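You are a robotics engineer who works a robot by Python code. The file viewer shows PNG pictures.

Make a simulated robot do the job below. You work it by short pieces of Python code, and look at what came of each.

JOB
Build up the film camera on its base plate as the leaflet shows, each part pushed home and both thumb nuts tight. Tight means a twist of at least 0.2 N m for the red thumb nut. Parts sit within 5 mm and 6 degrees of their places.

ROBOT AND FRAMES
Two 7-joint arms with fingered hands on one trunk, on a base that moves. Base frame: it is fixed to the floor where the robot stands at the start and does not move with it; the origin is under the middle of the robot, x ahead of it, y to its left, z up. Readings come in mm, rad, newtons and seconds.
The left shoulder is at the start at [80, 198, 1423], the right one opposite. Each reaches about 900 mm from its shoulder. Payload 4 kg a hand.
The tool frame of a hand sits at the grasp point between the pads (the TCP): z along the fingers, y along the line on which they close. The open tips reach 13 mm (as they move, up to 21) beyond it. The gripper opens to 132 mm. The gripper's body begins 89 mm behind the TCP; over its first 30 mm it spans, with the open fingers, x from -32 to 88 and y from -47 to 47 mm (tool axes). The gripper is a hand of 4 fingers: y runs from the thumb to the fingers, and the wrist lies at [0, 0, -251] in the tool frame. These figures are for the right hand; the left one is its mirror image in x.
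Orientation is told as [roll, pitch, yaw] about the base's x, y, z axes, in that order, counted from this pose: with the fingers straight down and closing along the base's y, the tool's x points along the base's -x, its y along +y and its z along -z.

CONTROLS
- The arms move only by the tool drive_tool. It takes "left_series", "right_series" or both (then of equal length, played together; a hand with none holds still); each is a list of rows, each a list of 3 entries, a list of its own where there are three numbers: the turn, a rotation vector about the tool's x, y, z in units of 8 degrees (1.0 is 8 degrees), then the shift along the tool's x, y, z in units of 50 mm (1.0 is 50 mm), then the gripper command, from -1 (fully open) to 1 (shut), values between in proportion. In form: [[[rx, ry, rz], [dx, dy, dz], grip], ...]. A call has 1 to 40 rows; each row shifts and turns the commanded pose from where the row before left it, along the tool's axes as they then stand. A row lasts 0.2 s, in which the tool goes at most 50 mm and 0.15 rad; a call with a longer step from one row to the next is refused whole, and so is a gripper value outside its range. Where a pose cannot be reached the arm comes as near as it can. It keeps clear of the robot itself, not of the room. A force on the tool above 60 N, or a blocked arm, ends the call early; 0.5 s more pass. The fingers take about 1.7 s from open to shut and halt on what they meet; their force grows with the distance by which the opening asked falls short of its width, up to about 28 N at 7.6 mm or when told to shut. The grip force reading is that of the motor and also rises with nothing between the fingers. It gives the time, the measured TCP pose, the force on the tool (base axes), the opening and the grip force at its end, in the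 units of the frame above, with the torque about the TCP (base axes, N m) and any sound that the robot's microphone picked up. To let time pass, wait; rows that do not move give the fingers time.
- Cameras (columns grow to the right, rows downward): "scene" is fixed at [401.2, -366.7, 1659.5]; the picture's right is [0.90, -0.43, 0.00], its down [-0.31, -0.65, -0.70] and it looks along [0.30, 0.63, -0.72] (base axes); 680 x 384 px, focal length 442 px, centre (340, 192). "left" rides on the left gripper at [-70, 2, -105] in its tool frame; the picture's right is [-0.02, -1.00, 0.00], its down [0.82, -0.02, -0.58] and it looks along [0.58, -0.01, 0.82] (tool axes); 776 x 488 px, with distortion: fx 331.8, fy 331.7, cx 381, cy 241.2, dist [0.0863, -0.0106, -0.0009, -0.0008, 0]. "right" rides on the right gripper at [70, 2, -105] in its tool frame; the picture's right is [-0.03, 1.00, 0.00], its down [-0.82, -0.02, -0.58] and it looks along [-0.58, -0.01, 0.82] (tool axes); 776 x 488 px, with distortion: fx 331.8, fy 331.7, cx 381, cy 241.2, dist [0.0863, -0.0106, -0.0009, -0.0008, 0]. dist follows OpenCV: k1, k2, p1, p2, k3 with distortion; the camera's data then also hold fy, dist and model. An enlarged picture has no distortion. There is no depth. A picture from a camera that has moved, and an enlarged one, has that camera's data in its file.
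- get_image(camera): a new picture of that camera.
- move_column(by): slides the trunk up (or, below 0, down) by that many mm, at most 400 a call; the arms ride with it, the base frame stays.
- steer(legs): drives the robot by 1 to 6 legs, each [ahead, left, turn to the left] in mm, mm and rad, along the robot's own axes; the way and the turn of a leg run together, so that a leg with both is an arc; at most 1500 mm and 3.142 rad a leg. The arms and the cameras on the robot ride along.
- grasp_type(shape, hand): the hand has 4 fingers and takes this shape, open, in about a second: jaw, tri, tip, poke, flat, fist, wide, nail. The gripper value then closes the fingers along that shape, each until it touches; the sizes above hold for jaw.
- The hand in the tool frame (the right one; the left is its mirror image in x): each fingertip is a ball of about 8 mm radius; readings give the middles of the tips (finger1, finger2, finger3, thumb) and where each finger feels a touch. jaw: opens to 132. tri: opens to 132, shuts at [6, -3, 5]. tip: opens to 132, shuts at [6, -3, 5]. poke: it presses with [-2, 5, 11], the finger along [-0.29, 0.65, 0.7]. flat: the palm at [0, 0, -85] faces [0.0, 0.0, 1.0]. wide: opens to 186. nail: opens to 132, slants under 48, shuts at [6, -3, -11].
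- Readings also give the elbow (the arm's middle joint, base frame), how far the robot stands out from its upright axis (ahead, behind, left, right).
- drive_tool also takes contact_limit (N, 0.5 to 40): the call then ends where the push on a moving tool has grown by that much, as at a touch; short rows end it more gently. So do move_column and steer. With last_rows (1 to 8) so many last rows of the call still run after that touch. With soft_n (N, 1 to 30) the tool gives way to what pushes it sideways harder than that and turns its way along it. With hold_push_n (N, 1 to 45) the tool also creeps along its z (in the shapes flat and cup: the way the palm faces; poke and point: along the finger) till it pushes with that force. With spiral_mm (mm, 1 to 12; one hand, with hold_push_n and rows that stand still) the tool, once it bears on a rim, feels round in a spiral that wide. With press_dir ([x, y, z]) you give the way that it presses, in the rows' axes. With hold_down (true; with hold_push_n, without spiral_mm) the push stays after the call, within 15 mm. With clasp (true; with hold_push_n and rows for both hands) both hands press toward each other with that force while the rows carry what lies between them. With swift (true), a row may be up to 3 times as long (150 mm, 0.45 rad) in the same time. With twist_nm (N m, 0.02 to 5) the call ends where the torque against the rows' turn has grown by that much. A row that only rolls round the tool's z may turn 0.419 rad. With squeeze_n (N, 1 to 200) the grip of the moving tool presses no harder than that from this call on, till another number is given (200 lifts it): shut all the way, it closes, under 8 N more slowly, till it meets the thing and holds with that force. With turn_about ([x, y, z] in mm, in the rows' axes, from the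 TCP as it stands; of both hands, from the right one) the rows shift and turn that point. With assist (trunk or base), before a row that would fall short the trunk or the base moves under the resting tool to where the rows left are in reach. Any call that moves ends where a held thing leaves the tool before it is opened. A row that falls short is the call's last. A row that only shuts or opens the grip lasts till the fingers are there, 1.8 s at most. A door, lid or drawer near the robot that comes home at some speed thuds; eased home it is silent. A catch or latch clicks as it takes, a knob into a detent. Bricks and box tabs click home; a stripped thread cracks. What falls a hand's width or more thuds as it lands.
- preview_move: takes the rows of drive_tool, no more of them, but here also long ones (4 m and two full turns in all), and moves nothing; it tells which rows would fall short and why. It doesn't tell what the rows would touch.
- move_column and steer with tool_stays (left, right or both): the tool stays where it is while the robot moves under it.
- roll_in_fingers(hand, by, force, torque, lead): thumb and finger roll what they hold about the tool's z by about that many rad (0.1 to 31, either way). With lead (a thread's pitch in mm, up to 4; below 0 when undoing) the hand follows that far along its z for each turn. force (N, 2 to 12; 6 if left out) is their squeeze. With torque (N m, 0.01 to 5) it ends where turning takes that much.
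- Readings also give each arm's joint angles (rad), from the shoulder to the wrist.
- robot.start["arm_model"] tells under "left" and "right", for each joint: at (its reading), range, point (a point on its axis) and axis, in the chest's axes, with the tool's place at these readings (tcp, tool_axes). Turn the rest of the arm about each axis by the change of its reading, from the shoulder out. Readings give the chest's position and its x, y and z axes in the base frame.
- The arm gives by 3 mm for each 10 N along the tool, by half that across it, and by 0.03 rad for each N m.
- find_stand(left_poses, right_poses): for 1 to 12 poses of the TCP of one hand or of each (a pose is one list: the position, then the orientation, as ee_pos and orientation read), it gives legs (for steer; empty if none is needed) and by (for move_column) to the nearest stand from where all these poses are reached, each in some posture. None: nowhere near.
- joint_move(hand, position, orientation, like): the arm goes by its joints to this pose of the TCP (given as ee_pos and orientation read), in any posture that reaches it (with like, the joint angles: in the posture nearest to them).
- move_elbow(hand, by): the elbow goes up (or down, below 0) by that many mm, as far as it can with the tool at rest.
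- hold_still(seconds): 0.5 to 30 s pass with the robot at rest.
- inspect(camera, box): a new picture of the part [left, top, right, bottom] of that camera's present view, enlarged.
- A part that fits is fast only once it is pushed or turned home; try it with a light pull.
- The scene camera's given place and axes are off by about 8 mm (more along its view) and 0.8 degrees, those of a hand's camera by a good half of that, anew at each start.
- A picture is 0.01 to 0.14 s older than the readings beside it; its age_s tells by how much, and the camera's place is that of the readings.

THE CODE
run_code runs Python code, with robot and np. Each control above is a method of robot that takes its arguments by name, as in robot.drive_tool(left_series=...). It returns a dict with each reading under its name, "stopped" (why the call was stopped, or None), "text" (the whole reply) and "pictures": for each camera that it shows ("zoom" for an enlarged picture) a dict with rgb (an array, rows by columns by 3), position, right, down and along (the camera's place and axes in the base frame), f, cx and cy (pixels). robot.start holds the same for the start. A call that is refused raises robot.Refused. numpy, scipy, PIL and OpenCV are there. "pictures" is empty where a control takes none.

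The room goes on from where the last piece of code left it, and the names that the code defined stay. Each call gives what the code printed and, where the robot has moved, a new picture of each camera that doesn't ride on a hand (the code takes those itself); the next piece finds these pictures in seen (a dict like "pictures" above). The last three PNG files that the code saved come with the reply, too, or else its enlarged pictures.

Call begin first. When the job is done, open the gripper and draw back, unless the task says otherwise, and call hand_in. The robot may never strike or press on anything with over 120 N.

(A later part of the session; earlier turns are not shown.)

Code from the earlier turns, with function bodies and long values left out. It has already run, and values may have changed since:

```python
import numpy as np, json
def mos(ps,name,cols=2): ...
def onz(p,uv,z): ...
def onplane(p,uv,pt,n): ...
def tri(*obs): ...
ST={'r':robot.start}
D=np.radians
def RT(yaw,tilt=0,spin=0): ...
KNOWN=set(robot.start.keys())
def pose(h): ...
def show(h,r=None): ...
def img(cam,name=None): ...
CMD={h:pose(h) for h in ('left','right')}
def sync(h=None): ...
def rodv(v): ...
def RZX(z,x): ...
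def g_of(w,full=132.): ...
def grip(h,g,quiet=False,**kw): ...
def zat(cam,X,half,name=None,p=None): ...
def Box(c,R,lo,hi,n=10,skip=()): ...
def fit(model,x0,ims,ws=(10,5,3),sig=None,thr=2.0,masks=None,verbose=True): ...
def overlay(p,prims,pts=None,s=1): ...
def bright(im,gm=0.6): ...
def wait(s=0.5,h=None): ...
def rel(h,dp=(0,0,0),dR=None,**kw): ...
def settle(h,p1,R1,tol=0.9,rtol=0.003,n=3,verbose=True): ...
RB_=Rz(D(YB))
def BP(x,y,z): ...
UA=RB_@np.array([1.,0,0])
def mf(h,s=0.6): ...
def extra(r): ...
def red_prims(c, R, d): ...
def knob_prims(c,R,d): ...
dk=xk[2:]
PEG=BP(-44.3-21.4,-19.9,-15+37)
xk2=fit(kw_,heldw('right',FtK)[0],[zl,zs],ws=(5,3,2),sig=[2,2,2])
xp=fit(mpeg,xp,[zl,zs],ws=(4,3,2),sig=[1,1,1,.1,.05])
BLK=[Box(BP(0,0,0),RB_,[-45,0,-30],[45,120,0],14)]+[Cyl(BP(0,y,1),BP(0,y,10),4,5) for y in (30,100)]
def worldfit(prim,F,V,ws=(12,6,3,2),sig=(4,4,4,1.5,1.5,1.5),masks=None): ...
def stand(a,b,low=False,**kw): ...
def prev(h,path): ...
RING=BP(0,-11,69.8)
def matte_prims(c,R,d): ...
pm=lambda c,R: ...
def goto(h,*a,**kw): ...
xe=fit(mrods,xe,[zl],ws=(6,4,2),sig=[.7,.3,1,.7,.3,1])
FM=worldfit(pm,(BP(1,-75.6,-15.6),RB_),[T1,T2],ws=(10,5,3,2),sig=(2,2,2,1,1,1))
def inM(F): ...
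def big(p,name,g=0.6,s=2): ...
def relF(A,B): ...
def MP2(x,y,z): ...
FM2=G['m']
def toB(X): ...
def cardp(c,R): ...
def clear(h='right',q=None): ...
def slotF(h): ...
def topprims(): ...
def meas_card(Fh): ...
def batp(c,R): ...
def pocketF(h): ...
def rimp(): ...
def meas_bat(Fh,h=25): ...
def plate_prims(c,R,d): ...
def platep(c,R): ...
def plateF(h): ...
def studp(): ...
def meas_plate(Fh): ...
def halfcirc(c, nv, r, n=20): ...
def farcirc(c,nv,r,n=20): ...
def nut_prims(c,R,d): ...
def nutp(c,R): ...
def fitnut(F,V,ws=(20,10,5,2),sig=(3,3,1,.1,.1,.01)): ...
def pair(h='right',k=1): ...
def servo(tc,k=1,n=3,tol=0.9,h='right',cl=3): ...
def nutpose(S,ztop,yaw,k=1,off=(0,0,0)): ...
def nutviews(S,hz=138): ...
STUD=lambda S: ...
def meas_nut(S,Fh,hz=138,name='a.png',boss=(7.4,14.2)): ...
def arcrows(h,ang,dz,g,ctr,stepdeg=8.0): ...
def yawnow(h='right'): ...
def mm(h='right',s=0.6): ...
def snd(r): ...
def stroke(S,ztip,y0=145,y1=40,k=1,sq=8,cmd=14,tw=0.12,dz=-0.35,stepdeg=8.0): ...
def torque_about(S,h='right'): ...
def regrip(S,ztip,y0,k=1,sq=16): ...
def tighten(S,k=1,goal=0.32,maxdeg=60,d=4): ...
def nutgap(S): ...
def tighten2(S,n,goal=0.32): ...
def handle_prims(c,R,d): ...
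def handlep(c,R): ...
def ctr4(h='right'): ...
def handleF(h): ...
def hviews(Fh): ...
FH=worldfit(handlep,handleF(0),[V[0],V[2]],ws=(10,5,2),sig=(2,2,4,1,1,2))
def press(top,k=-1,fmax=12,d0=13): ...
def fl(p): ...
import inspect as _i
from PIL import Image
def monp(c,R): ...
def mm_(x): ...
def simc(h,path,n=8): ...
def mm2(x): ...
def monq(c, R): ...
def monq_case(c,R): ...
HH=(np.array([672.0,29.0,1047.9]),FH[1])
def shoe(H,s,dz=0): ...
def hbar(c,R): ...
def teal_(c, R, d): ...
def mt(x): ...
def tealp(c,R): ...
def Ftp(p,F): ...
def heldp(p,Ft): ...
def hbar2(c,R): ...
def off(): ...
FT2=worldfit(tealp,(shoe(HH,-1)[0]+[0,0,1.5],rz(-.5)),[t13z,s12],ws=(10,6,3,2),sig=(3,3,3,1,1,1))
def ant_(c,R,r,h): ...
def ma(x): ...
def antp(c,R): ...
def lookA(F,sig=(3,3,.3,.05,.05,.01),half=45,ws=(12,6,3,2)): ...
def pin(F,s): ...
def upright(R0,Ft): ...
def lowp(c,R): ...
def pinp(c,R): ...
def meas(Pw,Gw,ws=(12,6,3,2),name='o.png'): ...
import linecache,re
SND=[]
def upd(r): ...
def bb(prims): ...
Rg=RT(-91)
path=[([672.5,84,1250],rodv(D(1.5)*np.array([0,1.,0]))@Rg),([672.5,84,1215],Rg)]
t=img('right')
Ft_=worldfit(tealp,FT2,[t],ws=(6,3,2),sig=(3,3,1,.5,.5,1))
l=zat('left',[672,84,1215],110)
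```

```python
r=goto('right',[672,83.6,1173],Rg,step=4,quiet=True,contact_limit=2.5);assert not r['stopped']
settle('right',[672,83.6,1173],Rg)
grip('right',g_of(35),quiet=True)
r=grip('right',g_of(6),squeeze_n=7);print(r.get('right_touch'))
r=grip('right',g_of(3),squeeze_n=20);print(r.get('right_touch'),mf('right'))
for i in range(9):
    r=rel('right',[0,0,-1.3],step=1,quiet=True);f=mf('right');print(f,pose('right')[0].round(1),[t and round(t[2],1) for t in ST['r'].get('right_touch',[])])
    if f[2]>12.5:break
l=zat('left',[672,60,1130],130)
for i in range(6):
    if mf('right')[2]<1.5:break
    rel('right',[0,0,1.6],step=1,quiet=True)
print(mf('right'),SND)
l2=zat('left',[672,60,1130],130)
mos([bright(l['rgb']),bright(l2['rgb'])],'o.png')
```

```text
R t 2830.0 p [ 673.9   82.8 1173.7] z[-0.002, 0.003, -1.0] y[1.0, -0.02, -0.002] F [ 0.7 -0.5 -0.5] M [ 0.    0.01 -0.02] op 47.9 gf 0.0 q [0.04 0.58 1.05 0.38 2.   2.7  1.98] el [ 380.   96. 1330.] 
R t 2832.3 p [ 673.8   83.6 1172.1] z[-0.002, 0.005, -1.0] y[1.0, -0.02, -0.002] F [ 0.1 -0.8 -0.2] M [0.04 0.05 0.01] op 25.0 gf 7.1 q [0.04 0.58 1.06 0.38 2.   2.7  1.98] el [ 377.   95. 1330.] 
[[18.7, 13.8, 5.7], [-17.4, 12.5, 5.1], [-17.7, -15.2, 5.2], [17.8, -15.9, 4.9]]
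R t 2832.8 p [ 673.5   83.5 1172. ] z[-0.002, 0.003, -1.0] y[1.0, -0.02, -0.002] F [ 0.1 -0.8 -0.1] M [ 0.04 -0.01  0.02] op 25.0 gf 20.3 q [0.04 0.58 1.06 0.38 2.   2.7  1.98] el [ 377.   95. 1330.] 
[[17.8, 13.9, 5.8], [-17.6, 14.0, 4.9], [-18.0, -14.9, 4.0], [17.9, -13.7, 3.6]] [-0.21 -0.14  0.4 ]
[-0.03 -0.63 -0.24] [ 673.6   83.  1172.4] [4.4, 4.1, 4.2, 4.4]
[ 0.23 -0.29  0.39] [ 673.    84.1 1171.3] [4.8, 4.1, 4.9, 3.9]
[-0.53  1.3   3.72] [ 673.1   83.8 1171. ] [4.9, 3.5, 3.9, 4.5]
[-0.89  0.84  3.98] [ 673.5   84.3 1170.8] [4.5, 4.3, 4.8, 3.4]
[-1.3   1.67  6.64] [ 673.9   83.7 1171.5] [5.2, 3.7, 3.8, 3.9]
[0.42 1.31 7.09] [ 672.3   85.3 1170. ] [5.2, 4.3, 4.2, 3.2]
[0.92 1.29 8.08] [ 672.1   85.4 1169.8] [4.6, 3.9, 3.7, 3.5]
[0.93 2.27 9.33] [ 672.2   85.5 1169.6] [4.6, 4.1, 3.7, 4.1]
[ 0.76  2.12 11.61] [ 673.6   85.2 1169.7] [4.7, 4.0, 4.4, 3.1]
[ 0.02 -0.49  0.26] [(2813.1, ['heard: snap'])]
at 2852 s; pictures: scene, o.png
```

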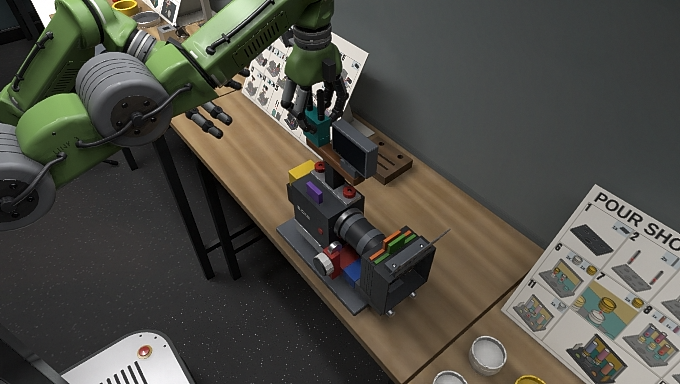

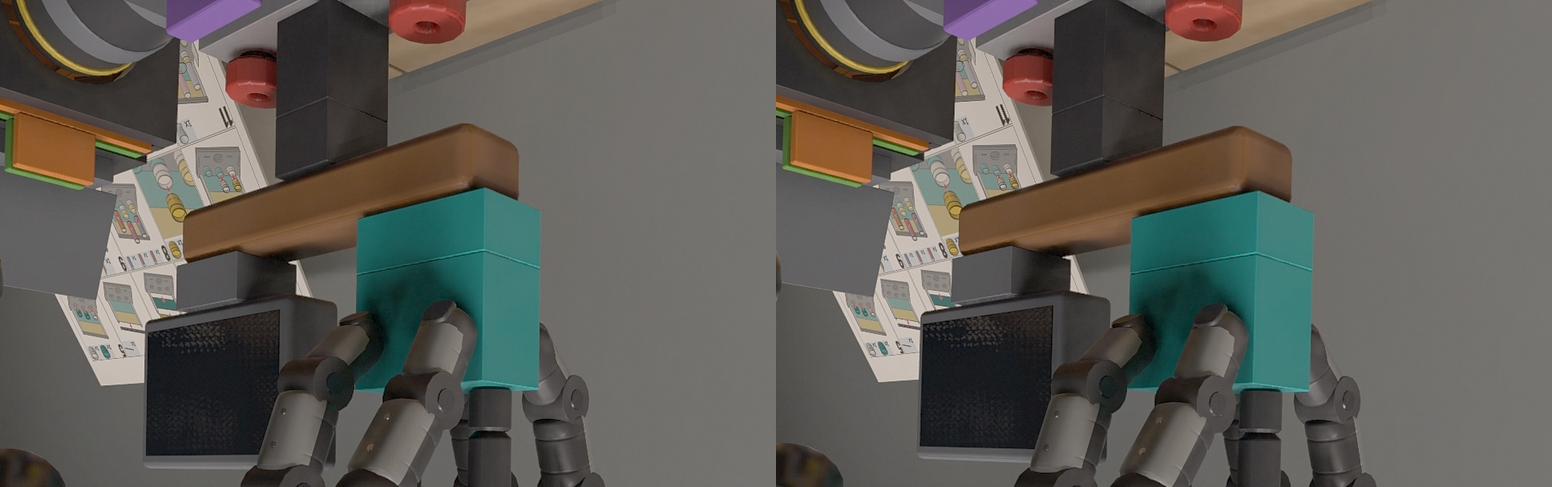

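```python
grip('right',g_of(50),squeeze_n=200,quiet=True);wait(.5)
r=goto('right',[673,84,1220],Rg,step=6,quiet=True,contact_limit=2.5);assert not r['stopped']
r=goto('right',[676,86,1254],rodv(D(2)*np.array([0,1.,0]))@Rg,step=6,quiet=True,contact_limit=2.5);assert not r['stopped']
r=goto('right',[676,200,1254],CMD['right'][1],step=12,quiet=True,contact_limit=2.5);assert not r['stopped']
wait(.6)
s=zat('scene',[672,35,1165],125);l=zat('left',[672,35,1150],150)
Ft_=worldfit(tealp,FT2,[s],ws=(6,3,2),sig=(1,1,.3,1,1,1));print(relF(FT2,Ft_))
mos([overlay(s,monq(shoe(HH,1)[0]+[0.4,0,1.5],FH[1])+tealp(*FT2)),bright(l['rgb'])],'o.png')
```

```text
fit [ 0.89  0.68  0.04  0.23 -0.13 -0.23] sd [0.22 0.33 0.27 0.19 0.17 0.19] n 105 inl 97
(array([0.88, 0.7 , 0.04]), array([ 0.24, -0.13, -0.23]))
at 2864 s; pictures: scene, o.png
```

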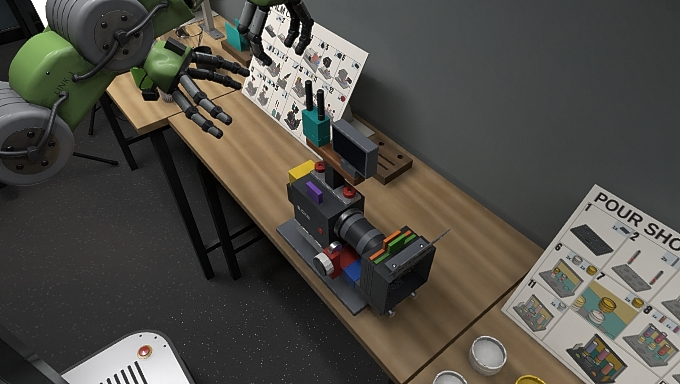

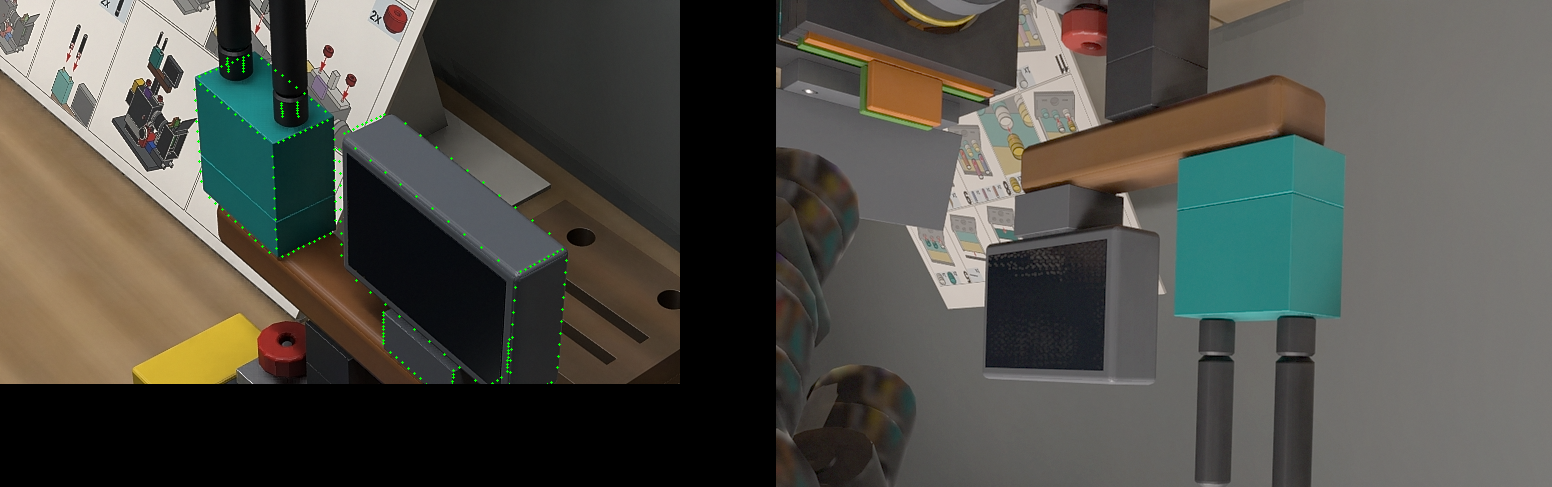

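```python
print(PEG,RING)
zs=[zat('scene',X,60) for X in ([585,-55,930],[640,-75,985],[620,-130,925],[655,-185,1065])]
mos([bright(z['rgb']) for z in zs],'o.png')
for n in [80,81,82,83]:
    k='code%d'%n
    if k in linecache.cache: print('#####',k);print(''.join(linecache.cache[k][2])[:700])
```

```text
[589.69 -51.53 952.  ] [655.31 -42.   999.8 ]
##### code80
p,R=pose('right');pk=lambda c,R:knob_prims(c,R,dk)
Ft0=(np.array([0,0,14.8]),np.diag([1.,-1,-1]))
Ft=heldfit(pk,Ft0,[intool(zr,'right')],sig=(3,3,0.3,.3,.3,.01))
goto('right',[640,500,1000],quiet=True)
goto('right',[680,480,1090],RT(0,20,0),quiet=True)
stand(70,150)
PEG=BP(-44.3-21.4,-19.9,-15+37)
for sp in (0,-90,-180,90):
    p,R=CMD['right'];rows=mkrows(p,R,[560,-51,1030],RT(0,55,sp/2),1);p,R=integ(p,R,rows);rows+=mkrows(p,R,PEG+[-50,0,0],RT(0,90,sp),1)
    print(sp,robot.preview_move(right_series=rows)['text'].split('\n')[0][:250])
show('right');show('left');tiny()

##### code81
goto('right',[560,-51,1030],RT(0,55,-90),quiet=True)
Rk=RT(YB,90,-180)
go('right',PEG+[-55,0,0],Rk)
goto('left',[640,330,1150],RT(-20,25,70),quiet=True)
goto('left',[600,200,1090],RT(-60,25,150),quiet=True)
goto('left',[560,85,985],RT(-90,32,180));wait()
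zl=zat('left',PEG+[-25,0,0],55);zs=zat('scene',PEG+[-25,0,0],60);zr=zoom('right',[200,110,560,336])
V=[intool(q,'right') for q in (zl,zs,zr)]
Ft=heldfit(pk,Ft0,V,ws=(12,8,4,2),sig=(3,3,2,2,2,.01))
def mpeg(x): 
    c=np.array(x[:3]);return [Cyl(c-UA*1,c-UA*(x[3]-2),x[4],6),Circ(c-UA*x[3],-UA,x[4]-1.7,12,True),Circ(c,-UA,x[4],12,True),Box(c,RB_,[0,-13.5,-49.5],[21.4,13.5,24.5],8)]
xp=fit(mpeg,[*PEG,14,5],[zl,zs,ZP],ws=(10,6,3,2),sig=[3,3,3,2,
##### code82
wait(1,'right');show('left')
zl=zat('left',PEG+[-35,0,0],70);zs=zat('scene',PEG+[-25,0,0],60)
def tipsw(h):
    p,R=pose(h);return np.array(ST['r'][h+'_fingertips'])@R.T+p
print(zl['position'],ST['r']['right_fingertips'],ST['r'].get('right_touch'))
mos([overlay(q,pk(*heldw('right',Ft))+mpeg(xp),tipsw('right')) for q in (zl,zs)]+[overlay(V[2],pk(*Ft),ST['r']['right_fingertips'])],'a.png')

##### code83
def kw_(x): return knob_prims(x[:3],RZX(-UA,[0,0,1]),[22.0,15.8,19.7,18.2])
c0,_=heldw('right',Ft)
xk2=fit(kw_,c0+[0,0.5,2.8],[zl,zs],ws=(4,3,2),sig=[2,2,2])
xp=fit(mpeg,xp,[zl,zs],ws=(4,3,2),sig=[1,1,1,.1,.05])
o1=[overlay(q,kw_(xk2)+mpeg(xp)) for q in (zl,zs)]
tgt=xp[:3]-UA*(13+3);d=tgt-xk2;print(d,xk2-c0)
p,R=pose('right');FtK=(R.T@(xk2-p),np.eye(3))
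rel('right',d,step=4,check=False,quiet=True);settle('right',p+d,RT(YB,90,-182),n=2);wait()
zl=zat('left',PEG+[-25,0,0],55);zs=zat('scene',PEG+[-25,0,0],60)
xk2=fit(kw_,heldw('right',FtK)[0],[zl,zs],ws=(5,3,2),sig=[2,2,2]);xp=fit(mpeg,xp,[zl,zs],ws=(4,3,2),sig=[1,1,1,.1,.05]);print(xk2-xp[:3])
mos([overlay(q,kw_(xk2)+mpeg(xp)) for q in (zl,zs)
at 2864 s; pictures: o.png
```

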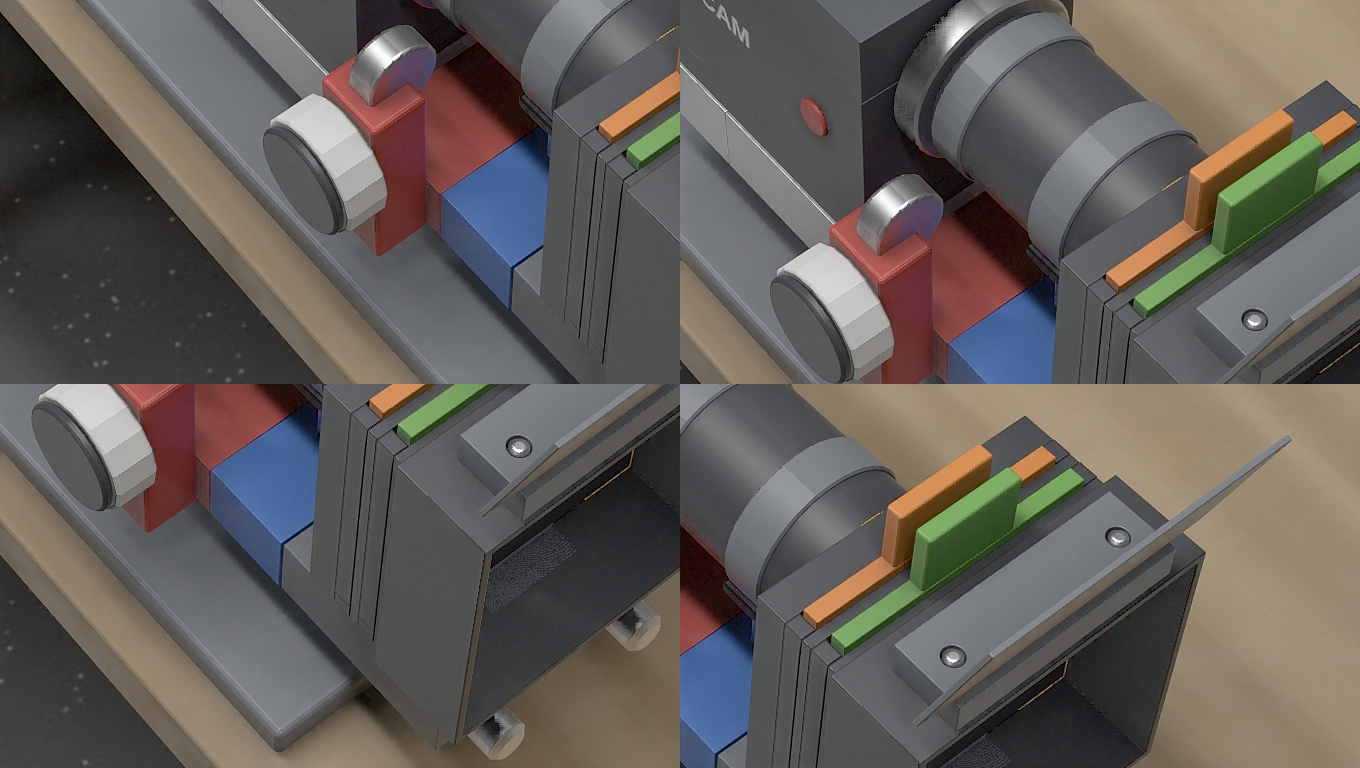

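```python
goto('left',[560,440,1220],RT(-10,45,180),quiet=True)
goto('right',[670,200,1200],RT(-45),quiet=True)
goto('right',[620,200,1130],RT(0),quiet=True,g=1)
r=stand(-60,300);print(r['stopped'])
r=stand(-60,40);print(r['stopped'])
wait(.8);sync('right');sync('left');show('right');show('left')
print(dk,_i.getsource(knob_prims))
zk=zat('scene',[575,-52,950],60)
def kw2(x): return knob_prims(x[:3],RZX(-UA,[0,0,1]),[22.0,15.8,19.7,18.2])
xk=fit(kw2,PEG,[zk],ws=(6,3,2),sig=[3,.3,.3])
Image.fromarray(overlay(zk,kw2(xk),s=2)).save('a.png')
```

```text
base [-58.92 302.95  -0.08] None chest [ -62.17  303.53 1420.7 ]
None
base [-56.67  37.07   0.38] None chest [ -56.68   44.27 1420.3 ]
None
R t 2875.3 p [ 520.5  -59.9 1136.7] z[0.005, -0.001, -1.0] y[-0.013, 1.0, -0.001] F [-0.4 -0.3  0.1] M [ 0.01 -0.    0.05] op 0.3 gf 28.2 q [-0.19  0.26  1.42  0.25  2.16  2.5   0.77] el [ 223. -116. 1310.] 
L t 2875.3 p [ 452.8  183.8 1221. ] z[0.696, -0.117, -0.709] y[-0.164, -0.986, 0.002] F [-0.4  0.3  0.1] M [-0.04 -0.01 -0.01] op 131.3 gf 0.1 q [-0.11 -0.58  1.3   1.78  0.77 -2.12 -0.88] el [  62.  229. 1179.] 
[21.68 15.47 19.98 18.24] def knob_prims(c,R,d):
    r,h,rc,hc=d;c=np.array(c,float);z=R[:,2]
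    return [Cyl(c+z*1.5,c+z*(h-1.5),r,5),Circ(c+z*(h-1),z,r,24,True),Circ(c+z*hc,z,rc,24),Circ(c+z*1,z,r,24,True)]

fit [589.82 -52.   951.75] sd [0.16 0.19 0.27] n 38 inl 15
at 2875 s; pictures: scene, a.png
```

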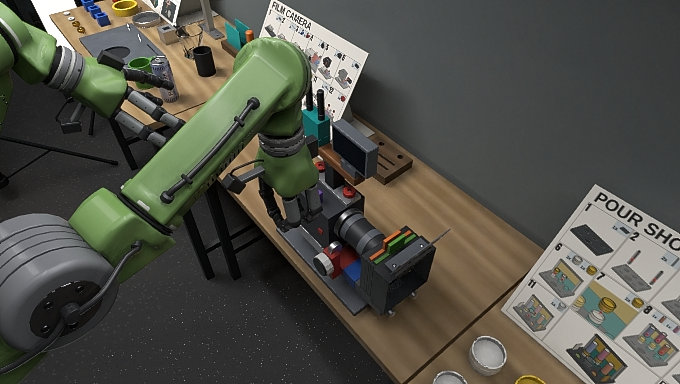

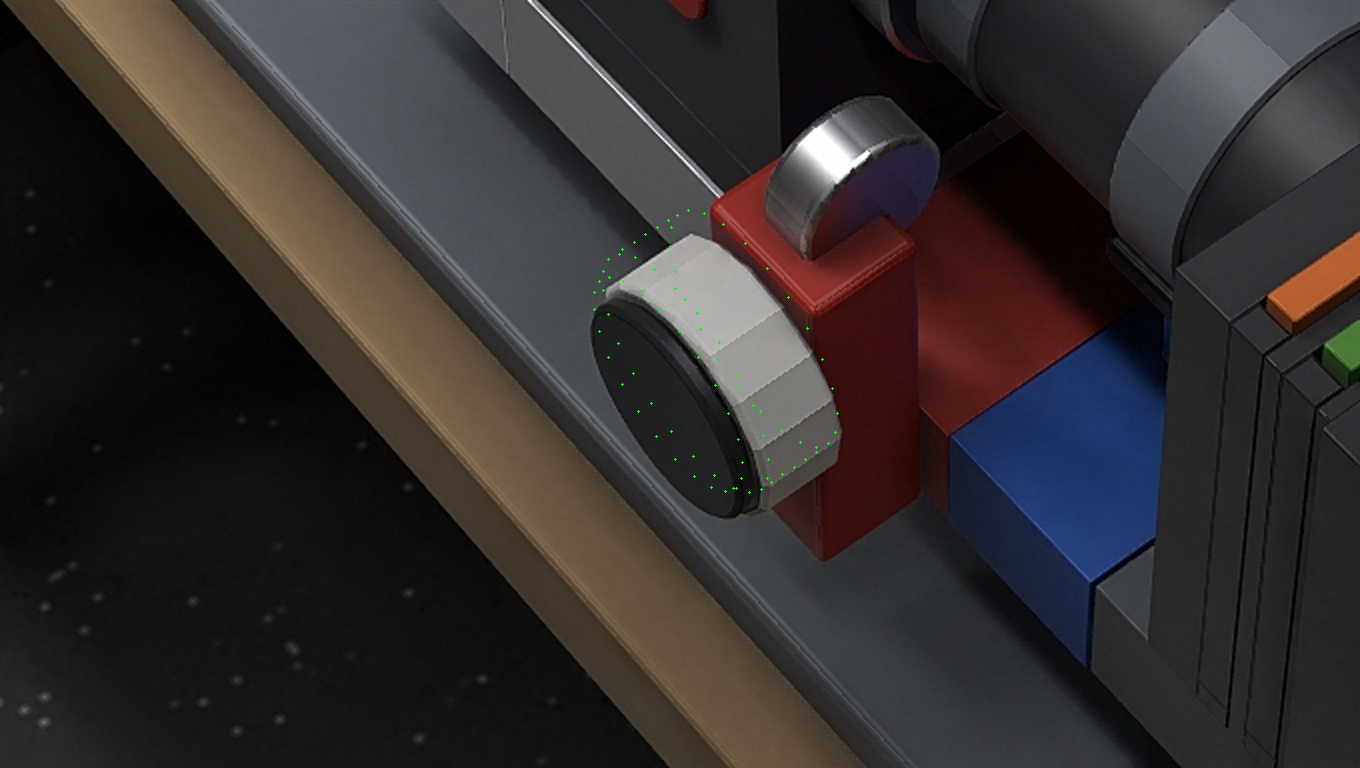

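```python
print(xp,xk2)
goto('right',[500,-55,1020],RT(0,15),quiet=True,g=g_of(70));wait(.7)
k1=img('right');K1=zat('right',[595,-55,935],75,p=k1)
Image.fromarray(bright(overlay(K1,kw2(xp[:3])+BLK))).save('a.png');big(k1,'b.png')
Image.fromarray(overlay(zk,kw2(xp[:3])+BLK,s=2)).save('c.png')
```

```text
[589.84 -53.1  952.22  12.97   4.95] [574.12 -52.86 952.71]
at 2877 s; pictures: scene, a.png, b.png, c.png
```

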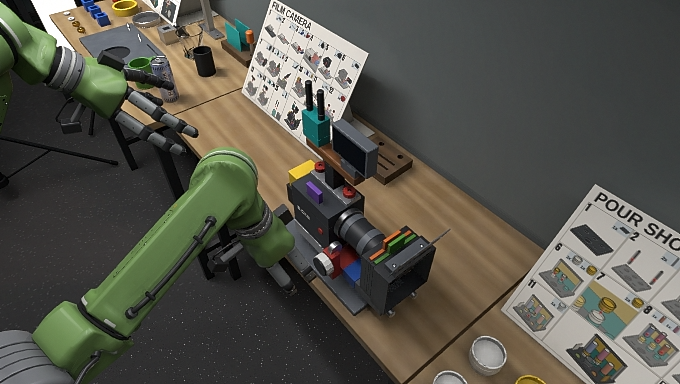

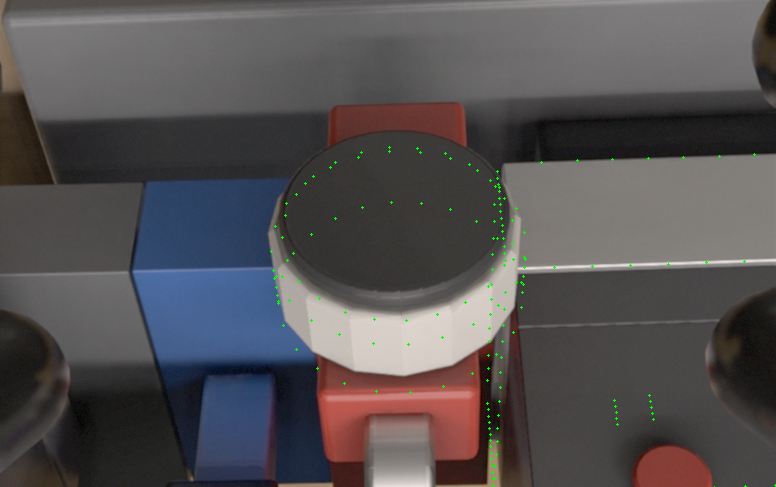

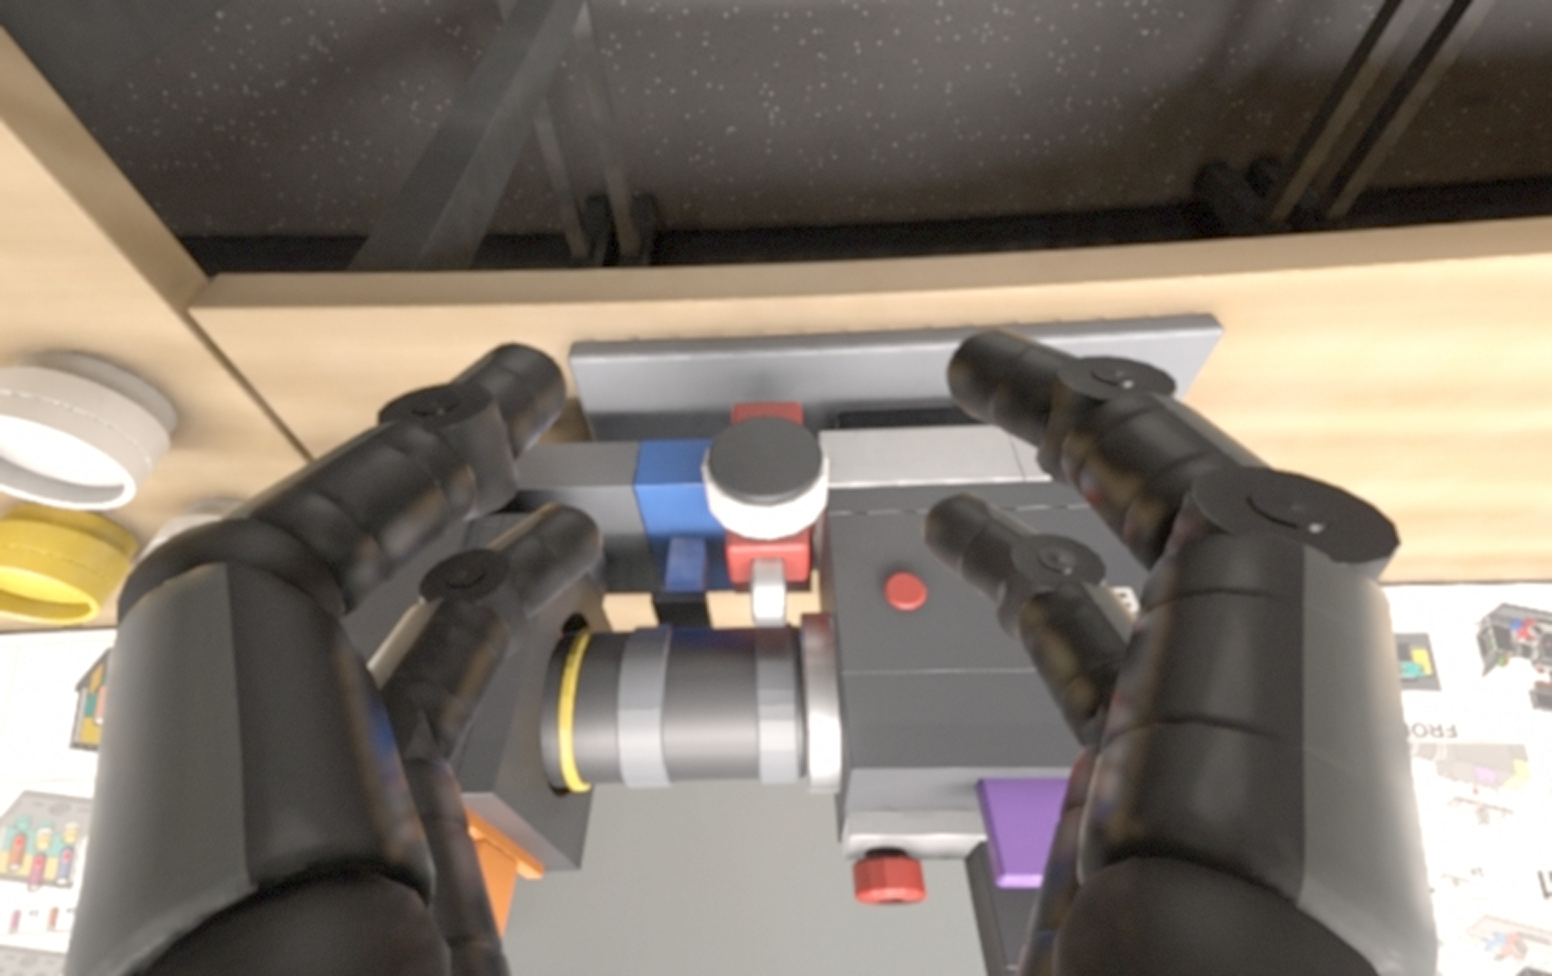

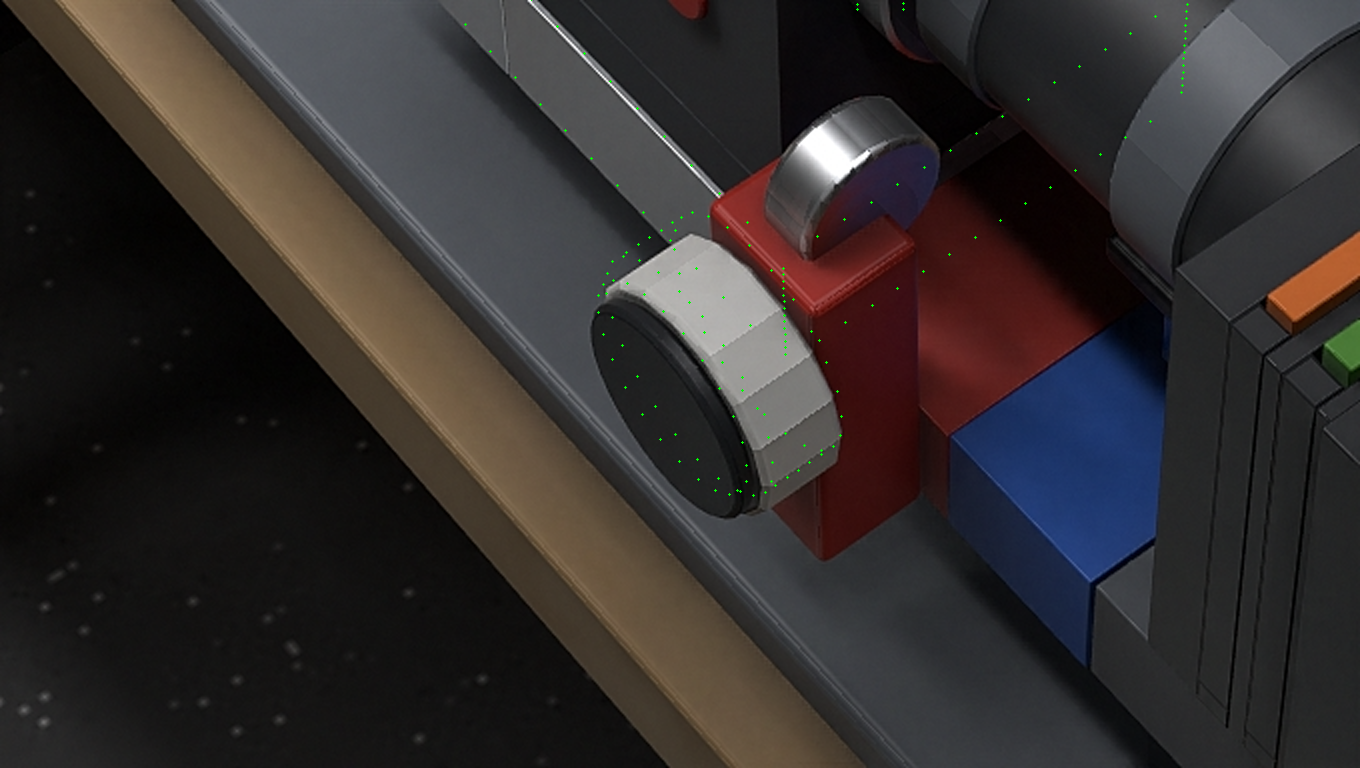

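```python
xk=fit(kw2,xp[:3]+[-1.5,-.5,-3.5],[zk,K1],ws=(8,5,3,2),sig=[3,3,3])
def tower(c,R): return [Box(c,R,[0,-13.5,-49.5],[21.4,13.5,24.5],8)]
print(tri((zk,(820/2,313/2)),(K1,(321,393))),tri((zk,(712/2,208/2)),(K1,(477,390))),tri((zk,(824/2,558/2)),(K1,(331,105))))
Tw=worldfit(tower,(xk.copy(),RB_),[zk,K1],ws=(8,5,3,2),sig=(3,3,3,3,3,3));print(Tw[0],xk,relF((xp[:3],RB_),Tw))
mos([bright(overlay(p,kw2(xk)+tower(*Tw))) for p in (zk,K1)],'o.png')
```

```text
fit [587.83 -53.73 947.81] sd [0.1  0.04 0.1 ] n 115 inl 70
(array([591.01, -67.54, 972.01]), [0.49, 0.49]) (array([589.67, -40.94, 972.9 ]), [0.82, 0.82]) (array([591.64, -66.54, 899.68]), [0.14, 0.14])
fit [ 0.64  0.79 -1.73  0.66 -3.72  0.08] sd [0.12 0.07 0.11 0.11 0.15 0.34] n 89 inl 62
[588.46 -52.94 946.08] [587.83 -53.73 947.81] (array([-1.37,  0.17, -6.15]), array([ 0.63, -3.73,  0.08]))
at 2877 s; pictures: o.png
```

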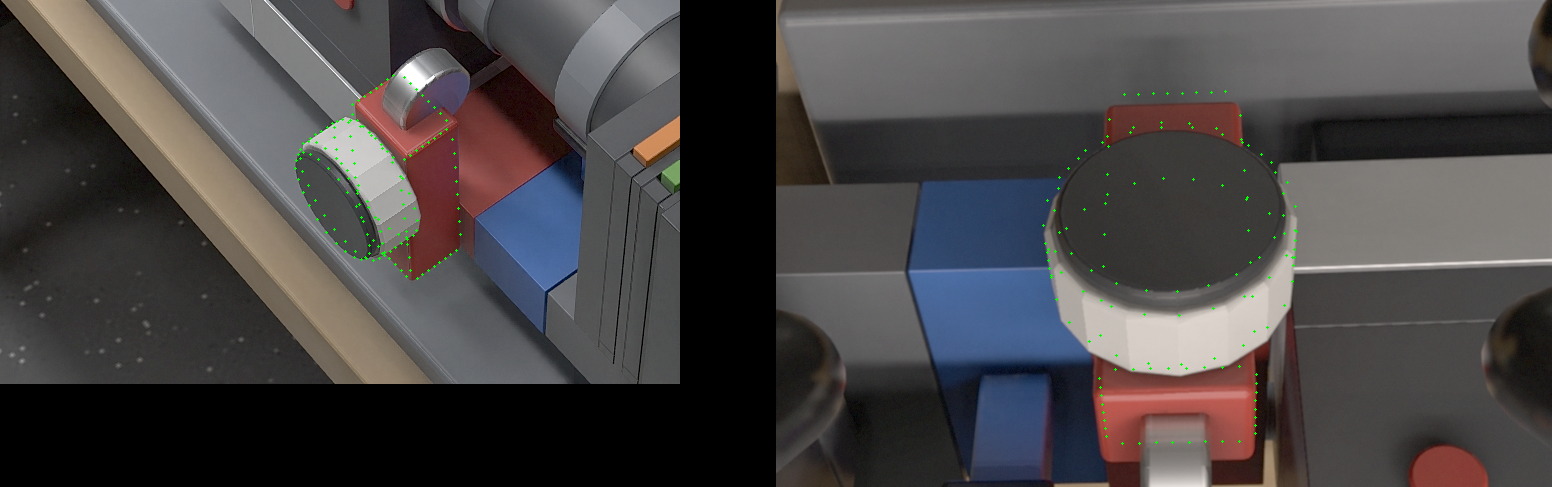

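```python
path=[([490,-60,970],RT(0,40)),([500,-60,918],RT(0,55))]
simc('right',path);prev('right',path)
for p,R in path: goto('right',p,R,quiet=True,g=-1)
wait(.8)
k2=img('right');print(k2['position'],k2['along'])
K2=zat('right',[600,-60,930],85,p=k2);K3=zat('right',[610,-130,930],85,p=k2)
Image.fromarray(np.ascontiguousarray(bright(overlay(K2,kw2(xk)+BLK,s=2))[::-1,::-1])).save('a.png')
Image.fromarray(np.ascontiguousarray(bright(overlay(K3,[],s=2))[::-1,::-1])).save('b.png')
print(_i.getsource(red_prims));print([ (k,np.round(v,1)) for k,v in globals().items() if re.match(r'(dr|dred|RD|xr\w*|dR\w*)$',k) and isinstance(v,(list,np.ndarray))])
```

```text
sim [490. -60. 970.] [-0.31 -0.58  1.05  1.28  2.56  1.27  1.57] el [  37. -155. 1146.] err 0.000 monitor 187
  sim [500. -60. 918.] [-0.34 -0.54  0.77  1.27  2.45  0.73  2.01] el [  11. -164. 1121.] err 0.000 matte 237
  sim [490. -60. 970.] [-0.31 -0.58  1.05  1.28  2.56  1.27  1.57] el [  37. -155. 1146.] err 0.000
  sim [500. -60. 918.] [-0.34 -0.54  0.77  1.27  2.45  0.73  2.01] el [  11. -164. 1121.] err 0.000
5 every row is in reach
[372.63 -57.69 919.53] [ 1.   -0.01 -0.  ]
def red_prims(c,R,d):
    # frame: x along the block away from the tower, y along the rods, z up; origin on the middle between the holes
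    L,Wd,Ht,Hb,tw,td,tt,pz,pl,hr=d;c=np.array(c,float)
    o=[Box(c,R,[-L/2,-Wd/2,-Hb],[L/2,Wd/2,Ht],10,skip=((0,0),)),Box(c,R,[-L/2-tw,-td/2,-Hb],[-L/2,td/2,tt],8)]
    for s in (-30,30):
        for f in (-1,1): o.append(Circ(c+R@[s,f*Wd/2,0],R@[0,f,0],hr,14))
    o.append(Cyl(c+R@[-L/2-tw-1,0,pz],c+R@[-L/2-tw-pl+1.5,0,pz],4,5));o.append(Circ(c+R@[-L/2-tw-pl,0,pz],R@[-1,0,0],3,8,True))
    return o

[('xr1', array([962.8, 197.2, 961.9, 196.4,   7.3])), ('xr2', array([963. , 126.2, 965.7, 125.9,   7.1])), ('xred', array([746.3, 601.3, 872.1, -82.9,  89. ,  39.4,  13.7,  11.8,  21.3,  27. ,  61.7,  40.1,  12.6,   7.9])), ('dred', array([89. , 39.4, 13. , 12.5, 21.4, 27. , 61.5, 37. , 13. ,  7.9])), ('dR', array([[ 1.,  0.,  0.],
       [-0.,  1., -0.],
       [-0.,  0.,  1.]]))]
at 2881 s; pictures: scene, a.png, b.png
```

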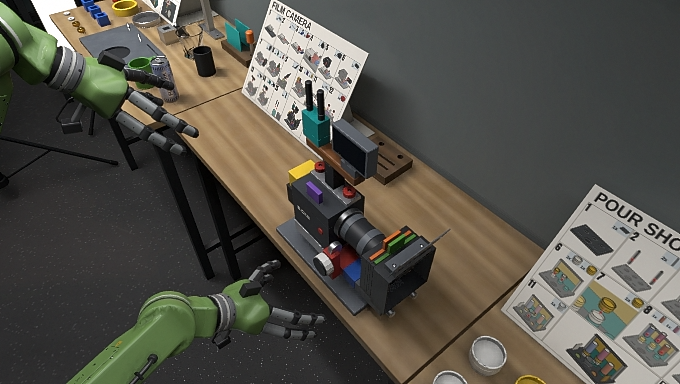

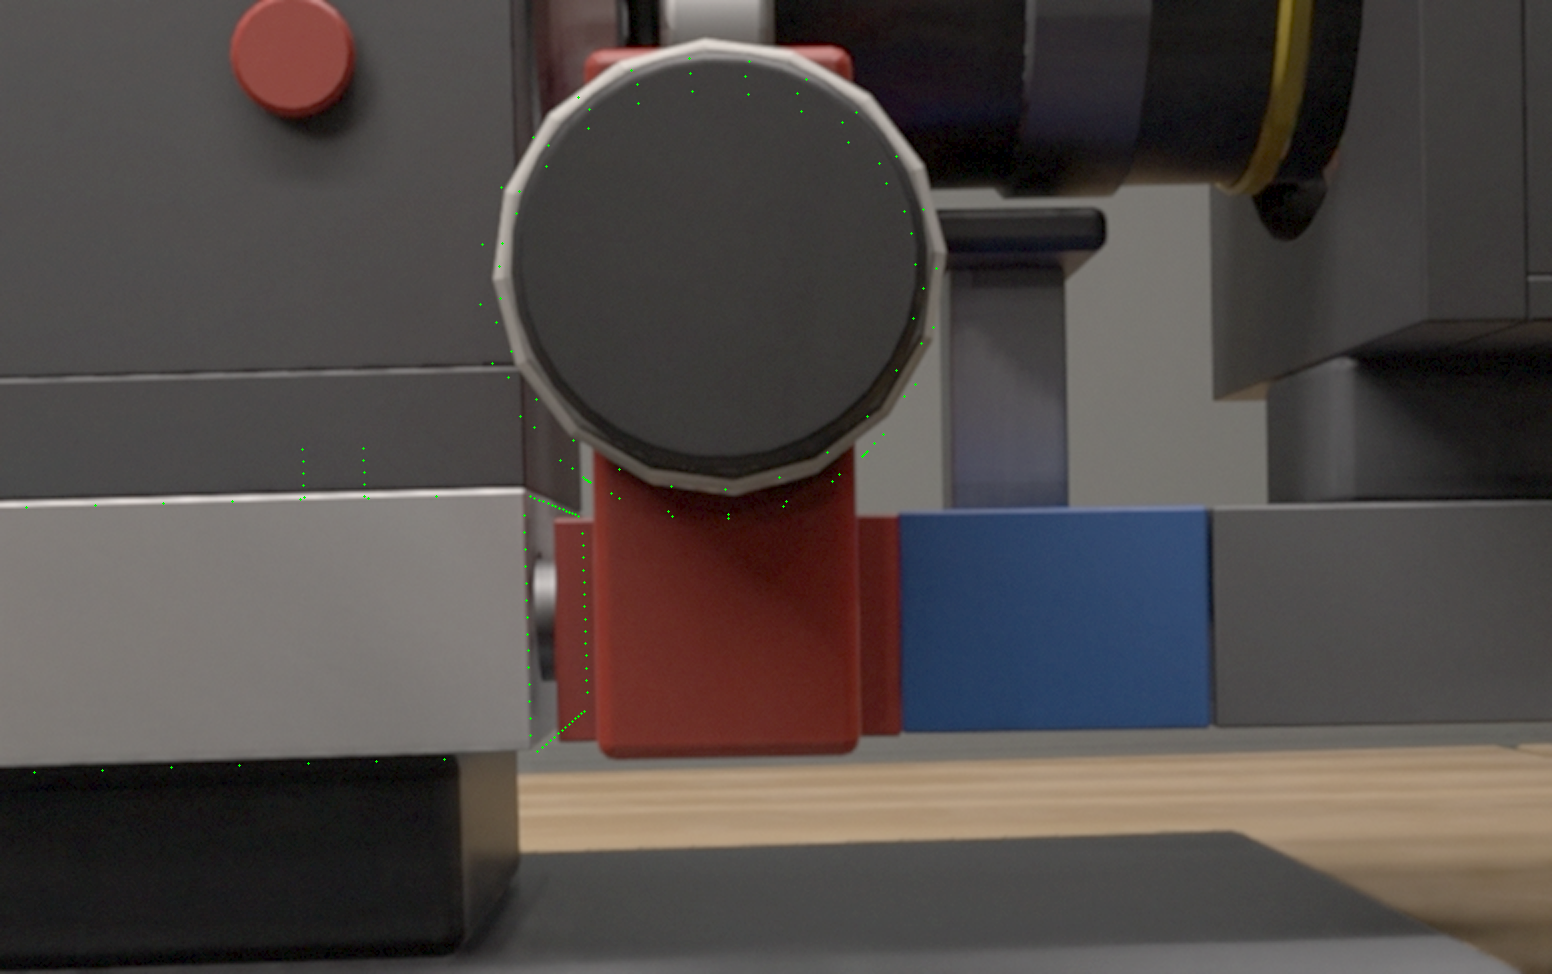

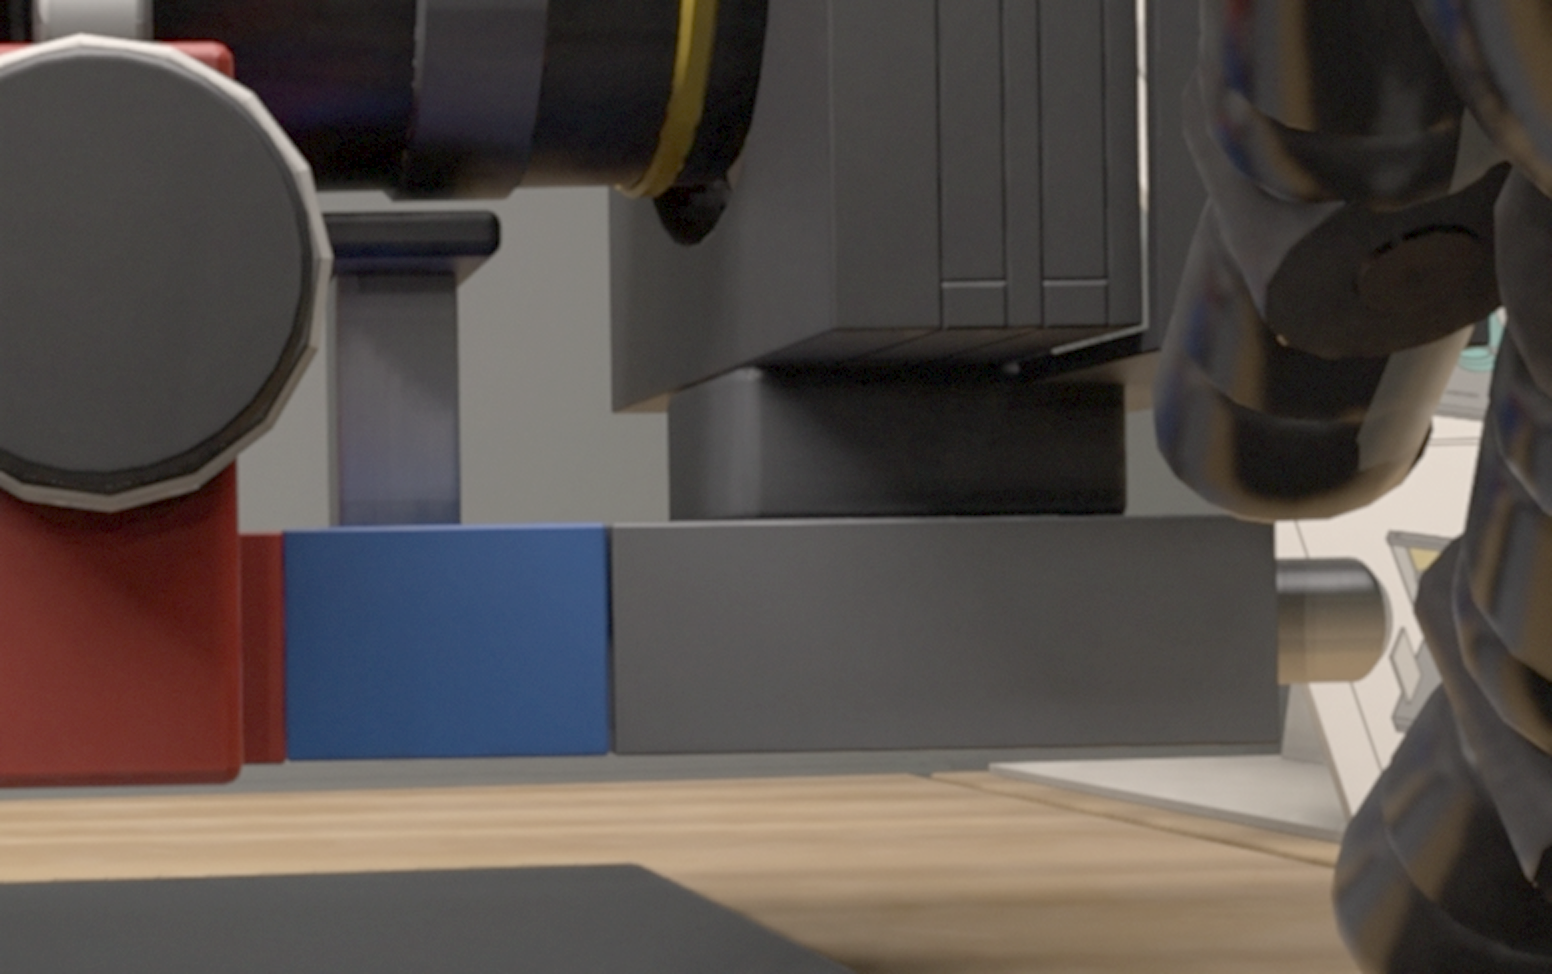

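```python
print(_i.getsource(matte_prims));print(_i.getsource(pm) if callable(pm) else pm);print(FM,FM2)
for k in ['dm','dM','dmat','dmatte']:
    if k in globals(): print(k,globals()[k])
print(xe, [BP(*xe[:3]),BP(*xe[3:])])
s=img('scene')
for uv in [(488,352),(449,379),(530,382)]: print(onz(s,uv,900))
f=lambda P,u,v,a: onplane(P,(776-u/2,487-v/2),np.array([a,0,0]),np.array([1.,0,0]))
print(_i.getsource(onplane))
```

```text
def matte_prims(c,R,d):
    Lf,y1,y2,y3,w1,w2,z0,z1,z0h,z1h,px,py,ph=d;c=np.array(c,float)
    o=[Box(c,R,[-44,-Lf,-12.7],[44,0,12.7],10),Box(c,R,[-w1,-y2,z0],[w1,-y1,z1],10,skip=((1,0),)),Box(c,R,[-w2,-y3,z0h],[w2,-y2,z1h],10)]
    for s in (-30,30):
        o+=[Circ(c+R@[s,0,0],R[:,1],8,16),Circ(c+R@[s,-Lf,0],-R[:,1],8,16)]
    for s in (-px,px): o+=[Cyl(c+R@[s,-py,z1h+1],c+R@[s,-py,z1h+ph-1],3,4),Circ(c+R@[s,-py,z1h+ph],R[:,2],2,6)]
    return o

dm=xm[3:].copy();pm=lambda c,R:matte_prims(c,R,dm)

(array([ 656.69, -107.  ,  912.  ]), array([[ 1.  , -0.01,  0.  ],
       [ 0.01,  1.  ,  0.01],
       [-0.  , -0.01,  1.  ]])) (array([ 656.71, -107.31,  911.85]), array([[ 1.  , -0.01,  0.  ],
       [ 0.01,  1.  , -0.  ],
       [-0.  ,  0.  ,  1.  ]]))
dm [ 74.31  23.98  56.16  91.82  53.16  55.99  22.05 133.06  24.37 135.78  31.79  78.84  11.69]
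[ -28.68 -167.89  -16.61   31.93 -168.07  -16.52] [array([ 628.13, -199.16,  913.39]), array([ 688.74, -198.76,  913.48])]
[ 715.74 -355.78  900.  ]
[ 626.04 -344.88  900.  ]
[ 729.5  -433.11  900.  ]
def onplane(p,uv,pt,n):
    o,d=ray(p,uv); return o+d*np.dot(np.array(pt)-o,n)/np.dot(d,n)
at 2881 s; pictures: none, as the robot has not moved
```

```python
g=lambda P,u,v,a: onplane(P,(776-u/2,487-v/2),np.array([a,0,0]),np.array([1.,0,0])).round(1)
print('block',g(K2,527,620,610),'red rear',g(K2,557,620,611),'red/blue',g(K2,901,620,611),'blue/matte',g(K2,1212,620,611),'foot front',g(K3,1278,630,612),'rod end',g(K3,1392,620,624))
print('knob',g(K2,719,266,574),'blk top',g(K2,500,490,610),g(K2,500,750,610),'red top',g(K2,880,517,611),g(K2,880,735,611))
Rm=rodv(D(35)*np.array([1.,0,0]))@RT(90);print(Rm.round(2))
lip=np.array([657,-199.5,937.5]);pt=lip+[0,-8-14,0]-Rm@[-18,0,5];print(pt)
goto('right',[490,-60,990],RT(0,40),quiet=True,g=g_of(50))
goto('right',[500,-120,1120],RT(20,10),quiet=True)
r=stand(-56,-150);wait(.5);sync('right');sync('left');show('right');show('left')
```

```text
block [610.  -31.3 915.7] red rear [611.  -34.6 915.6] red/blue [611.  -73.9 914.5] blue/matte [ 611.  -109.7  913.5] foot front [ 612.  -183.9  912.8] rod end [ 624.  -203.6  913.2]
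knob [574.  -54.8 950. ] blk top [610.  -28.7 930.6] [610.  -27.8 901. ] red top [611.  -71.9 926.4] [611.  -71.2 901.4]
[[-0.   -1.    0.  ]
 [-0.82  0.    0.57]
 [-0.57  0.   -0.82]]
[ 657.   -239.11  931.27]
base [ -59.09 -149.4     0.04] None chest [ -56.15 -149.59 1428.9 ]
R t 2886.3 p [ 499.3 -304.9 1120.1] z[0.166, 0.059, -0.984] y[-0.339, 0.941, -0.001] F [-0.3  0.1  0.3] M [ 0.02 -0.01 -0.02] op 50.0 gf 0.0 q [-0.05 -0.13  1.47  0.73  2.27  2.41  0.38] el [ 170. -336. 1259.] 
L t 2886.3 p [ 453.2   -4.9 1221.5] z[0.694, -0.121, -0.71] y[-0.169, -0.986, 0.002] F [-0.1  0.  -0.1] M [-0.01  0.02  0.01] op 131.3 gf 0.0 q [-0.11 -0.56  1.24  1.81  0.77 -2.12 -0.88] el [  66.   46. 1180.]
at 2886 s; pictures: scene
```

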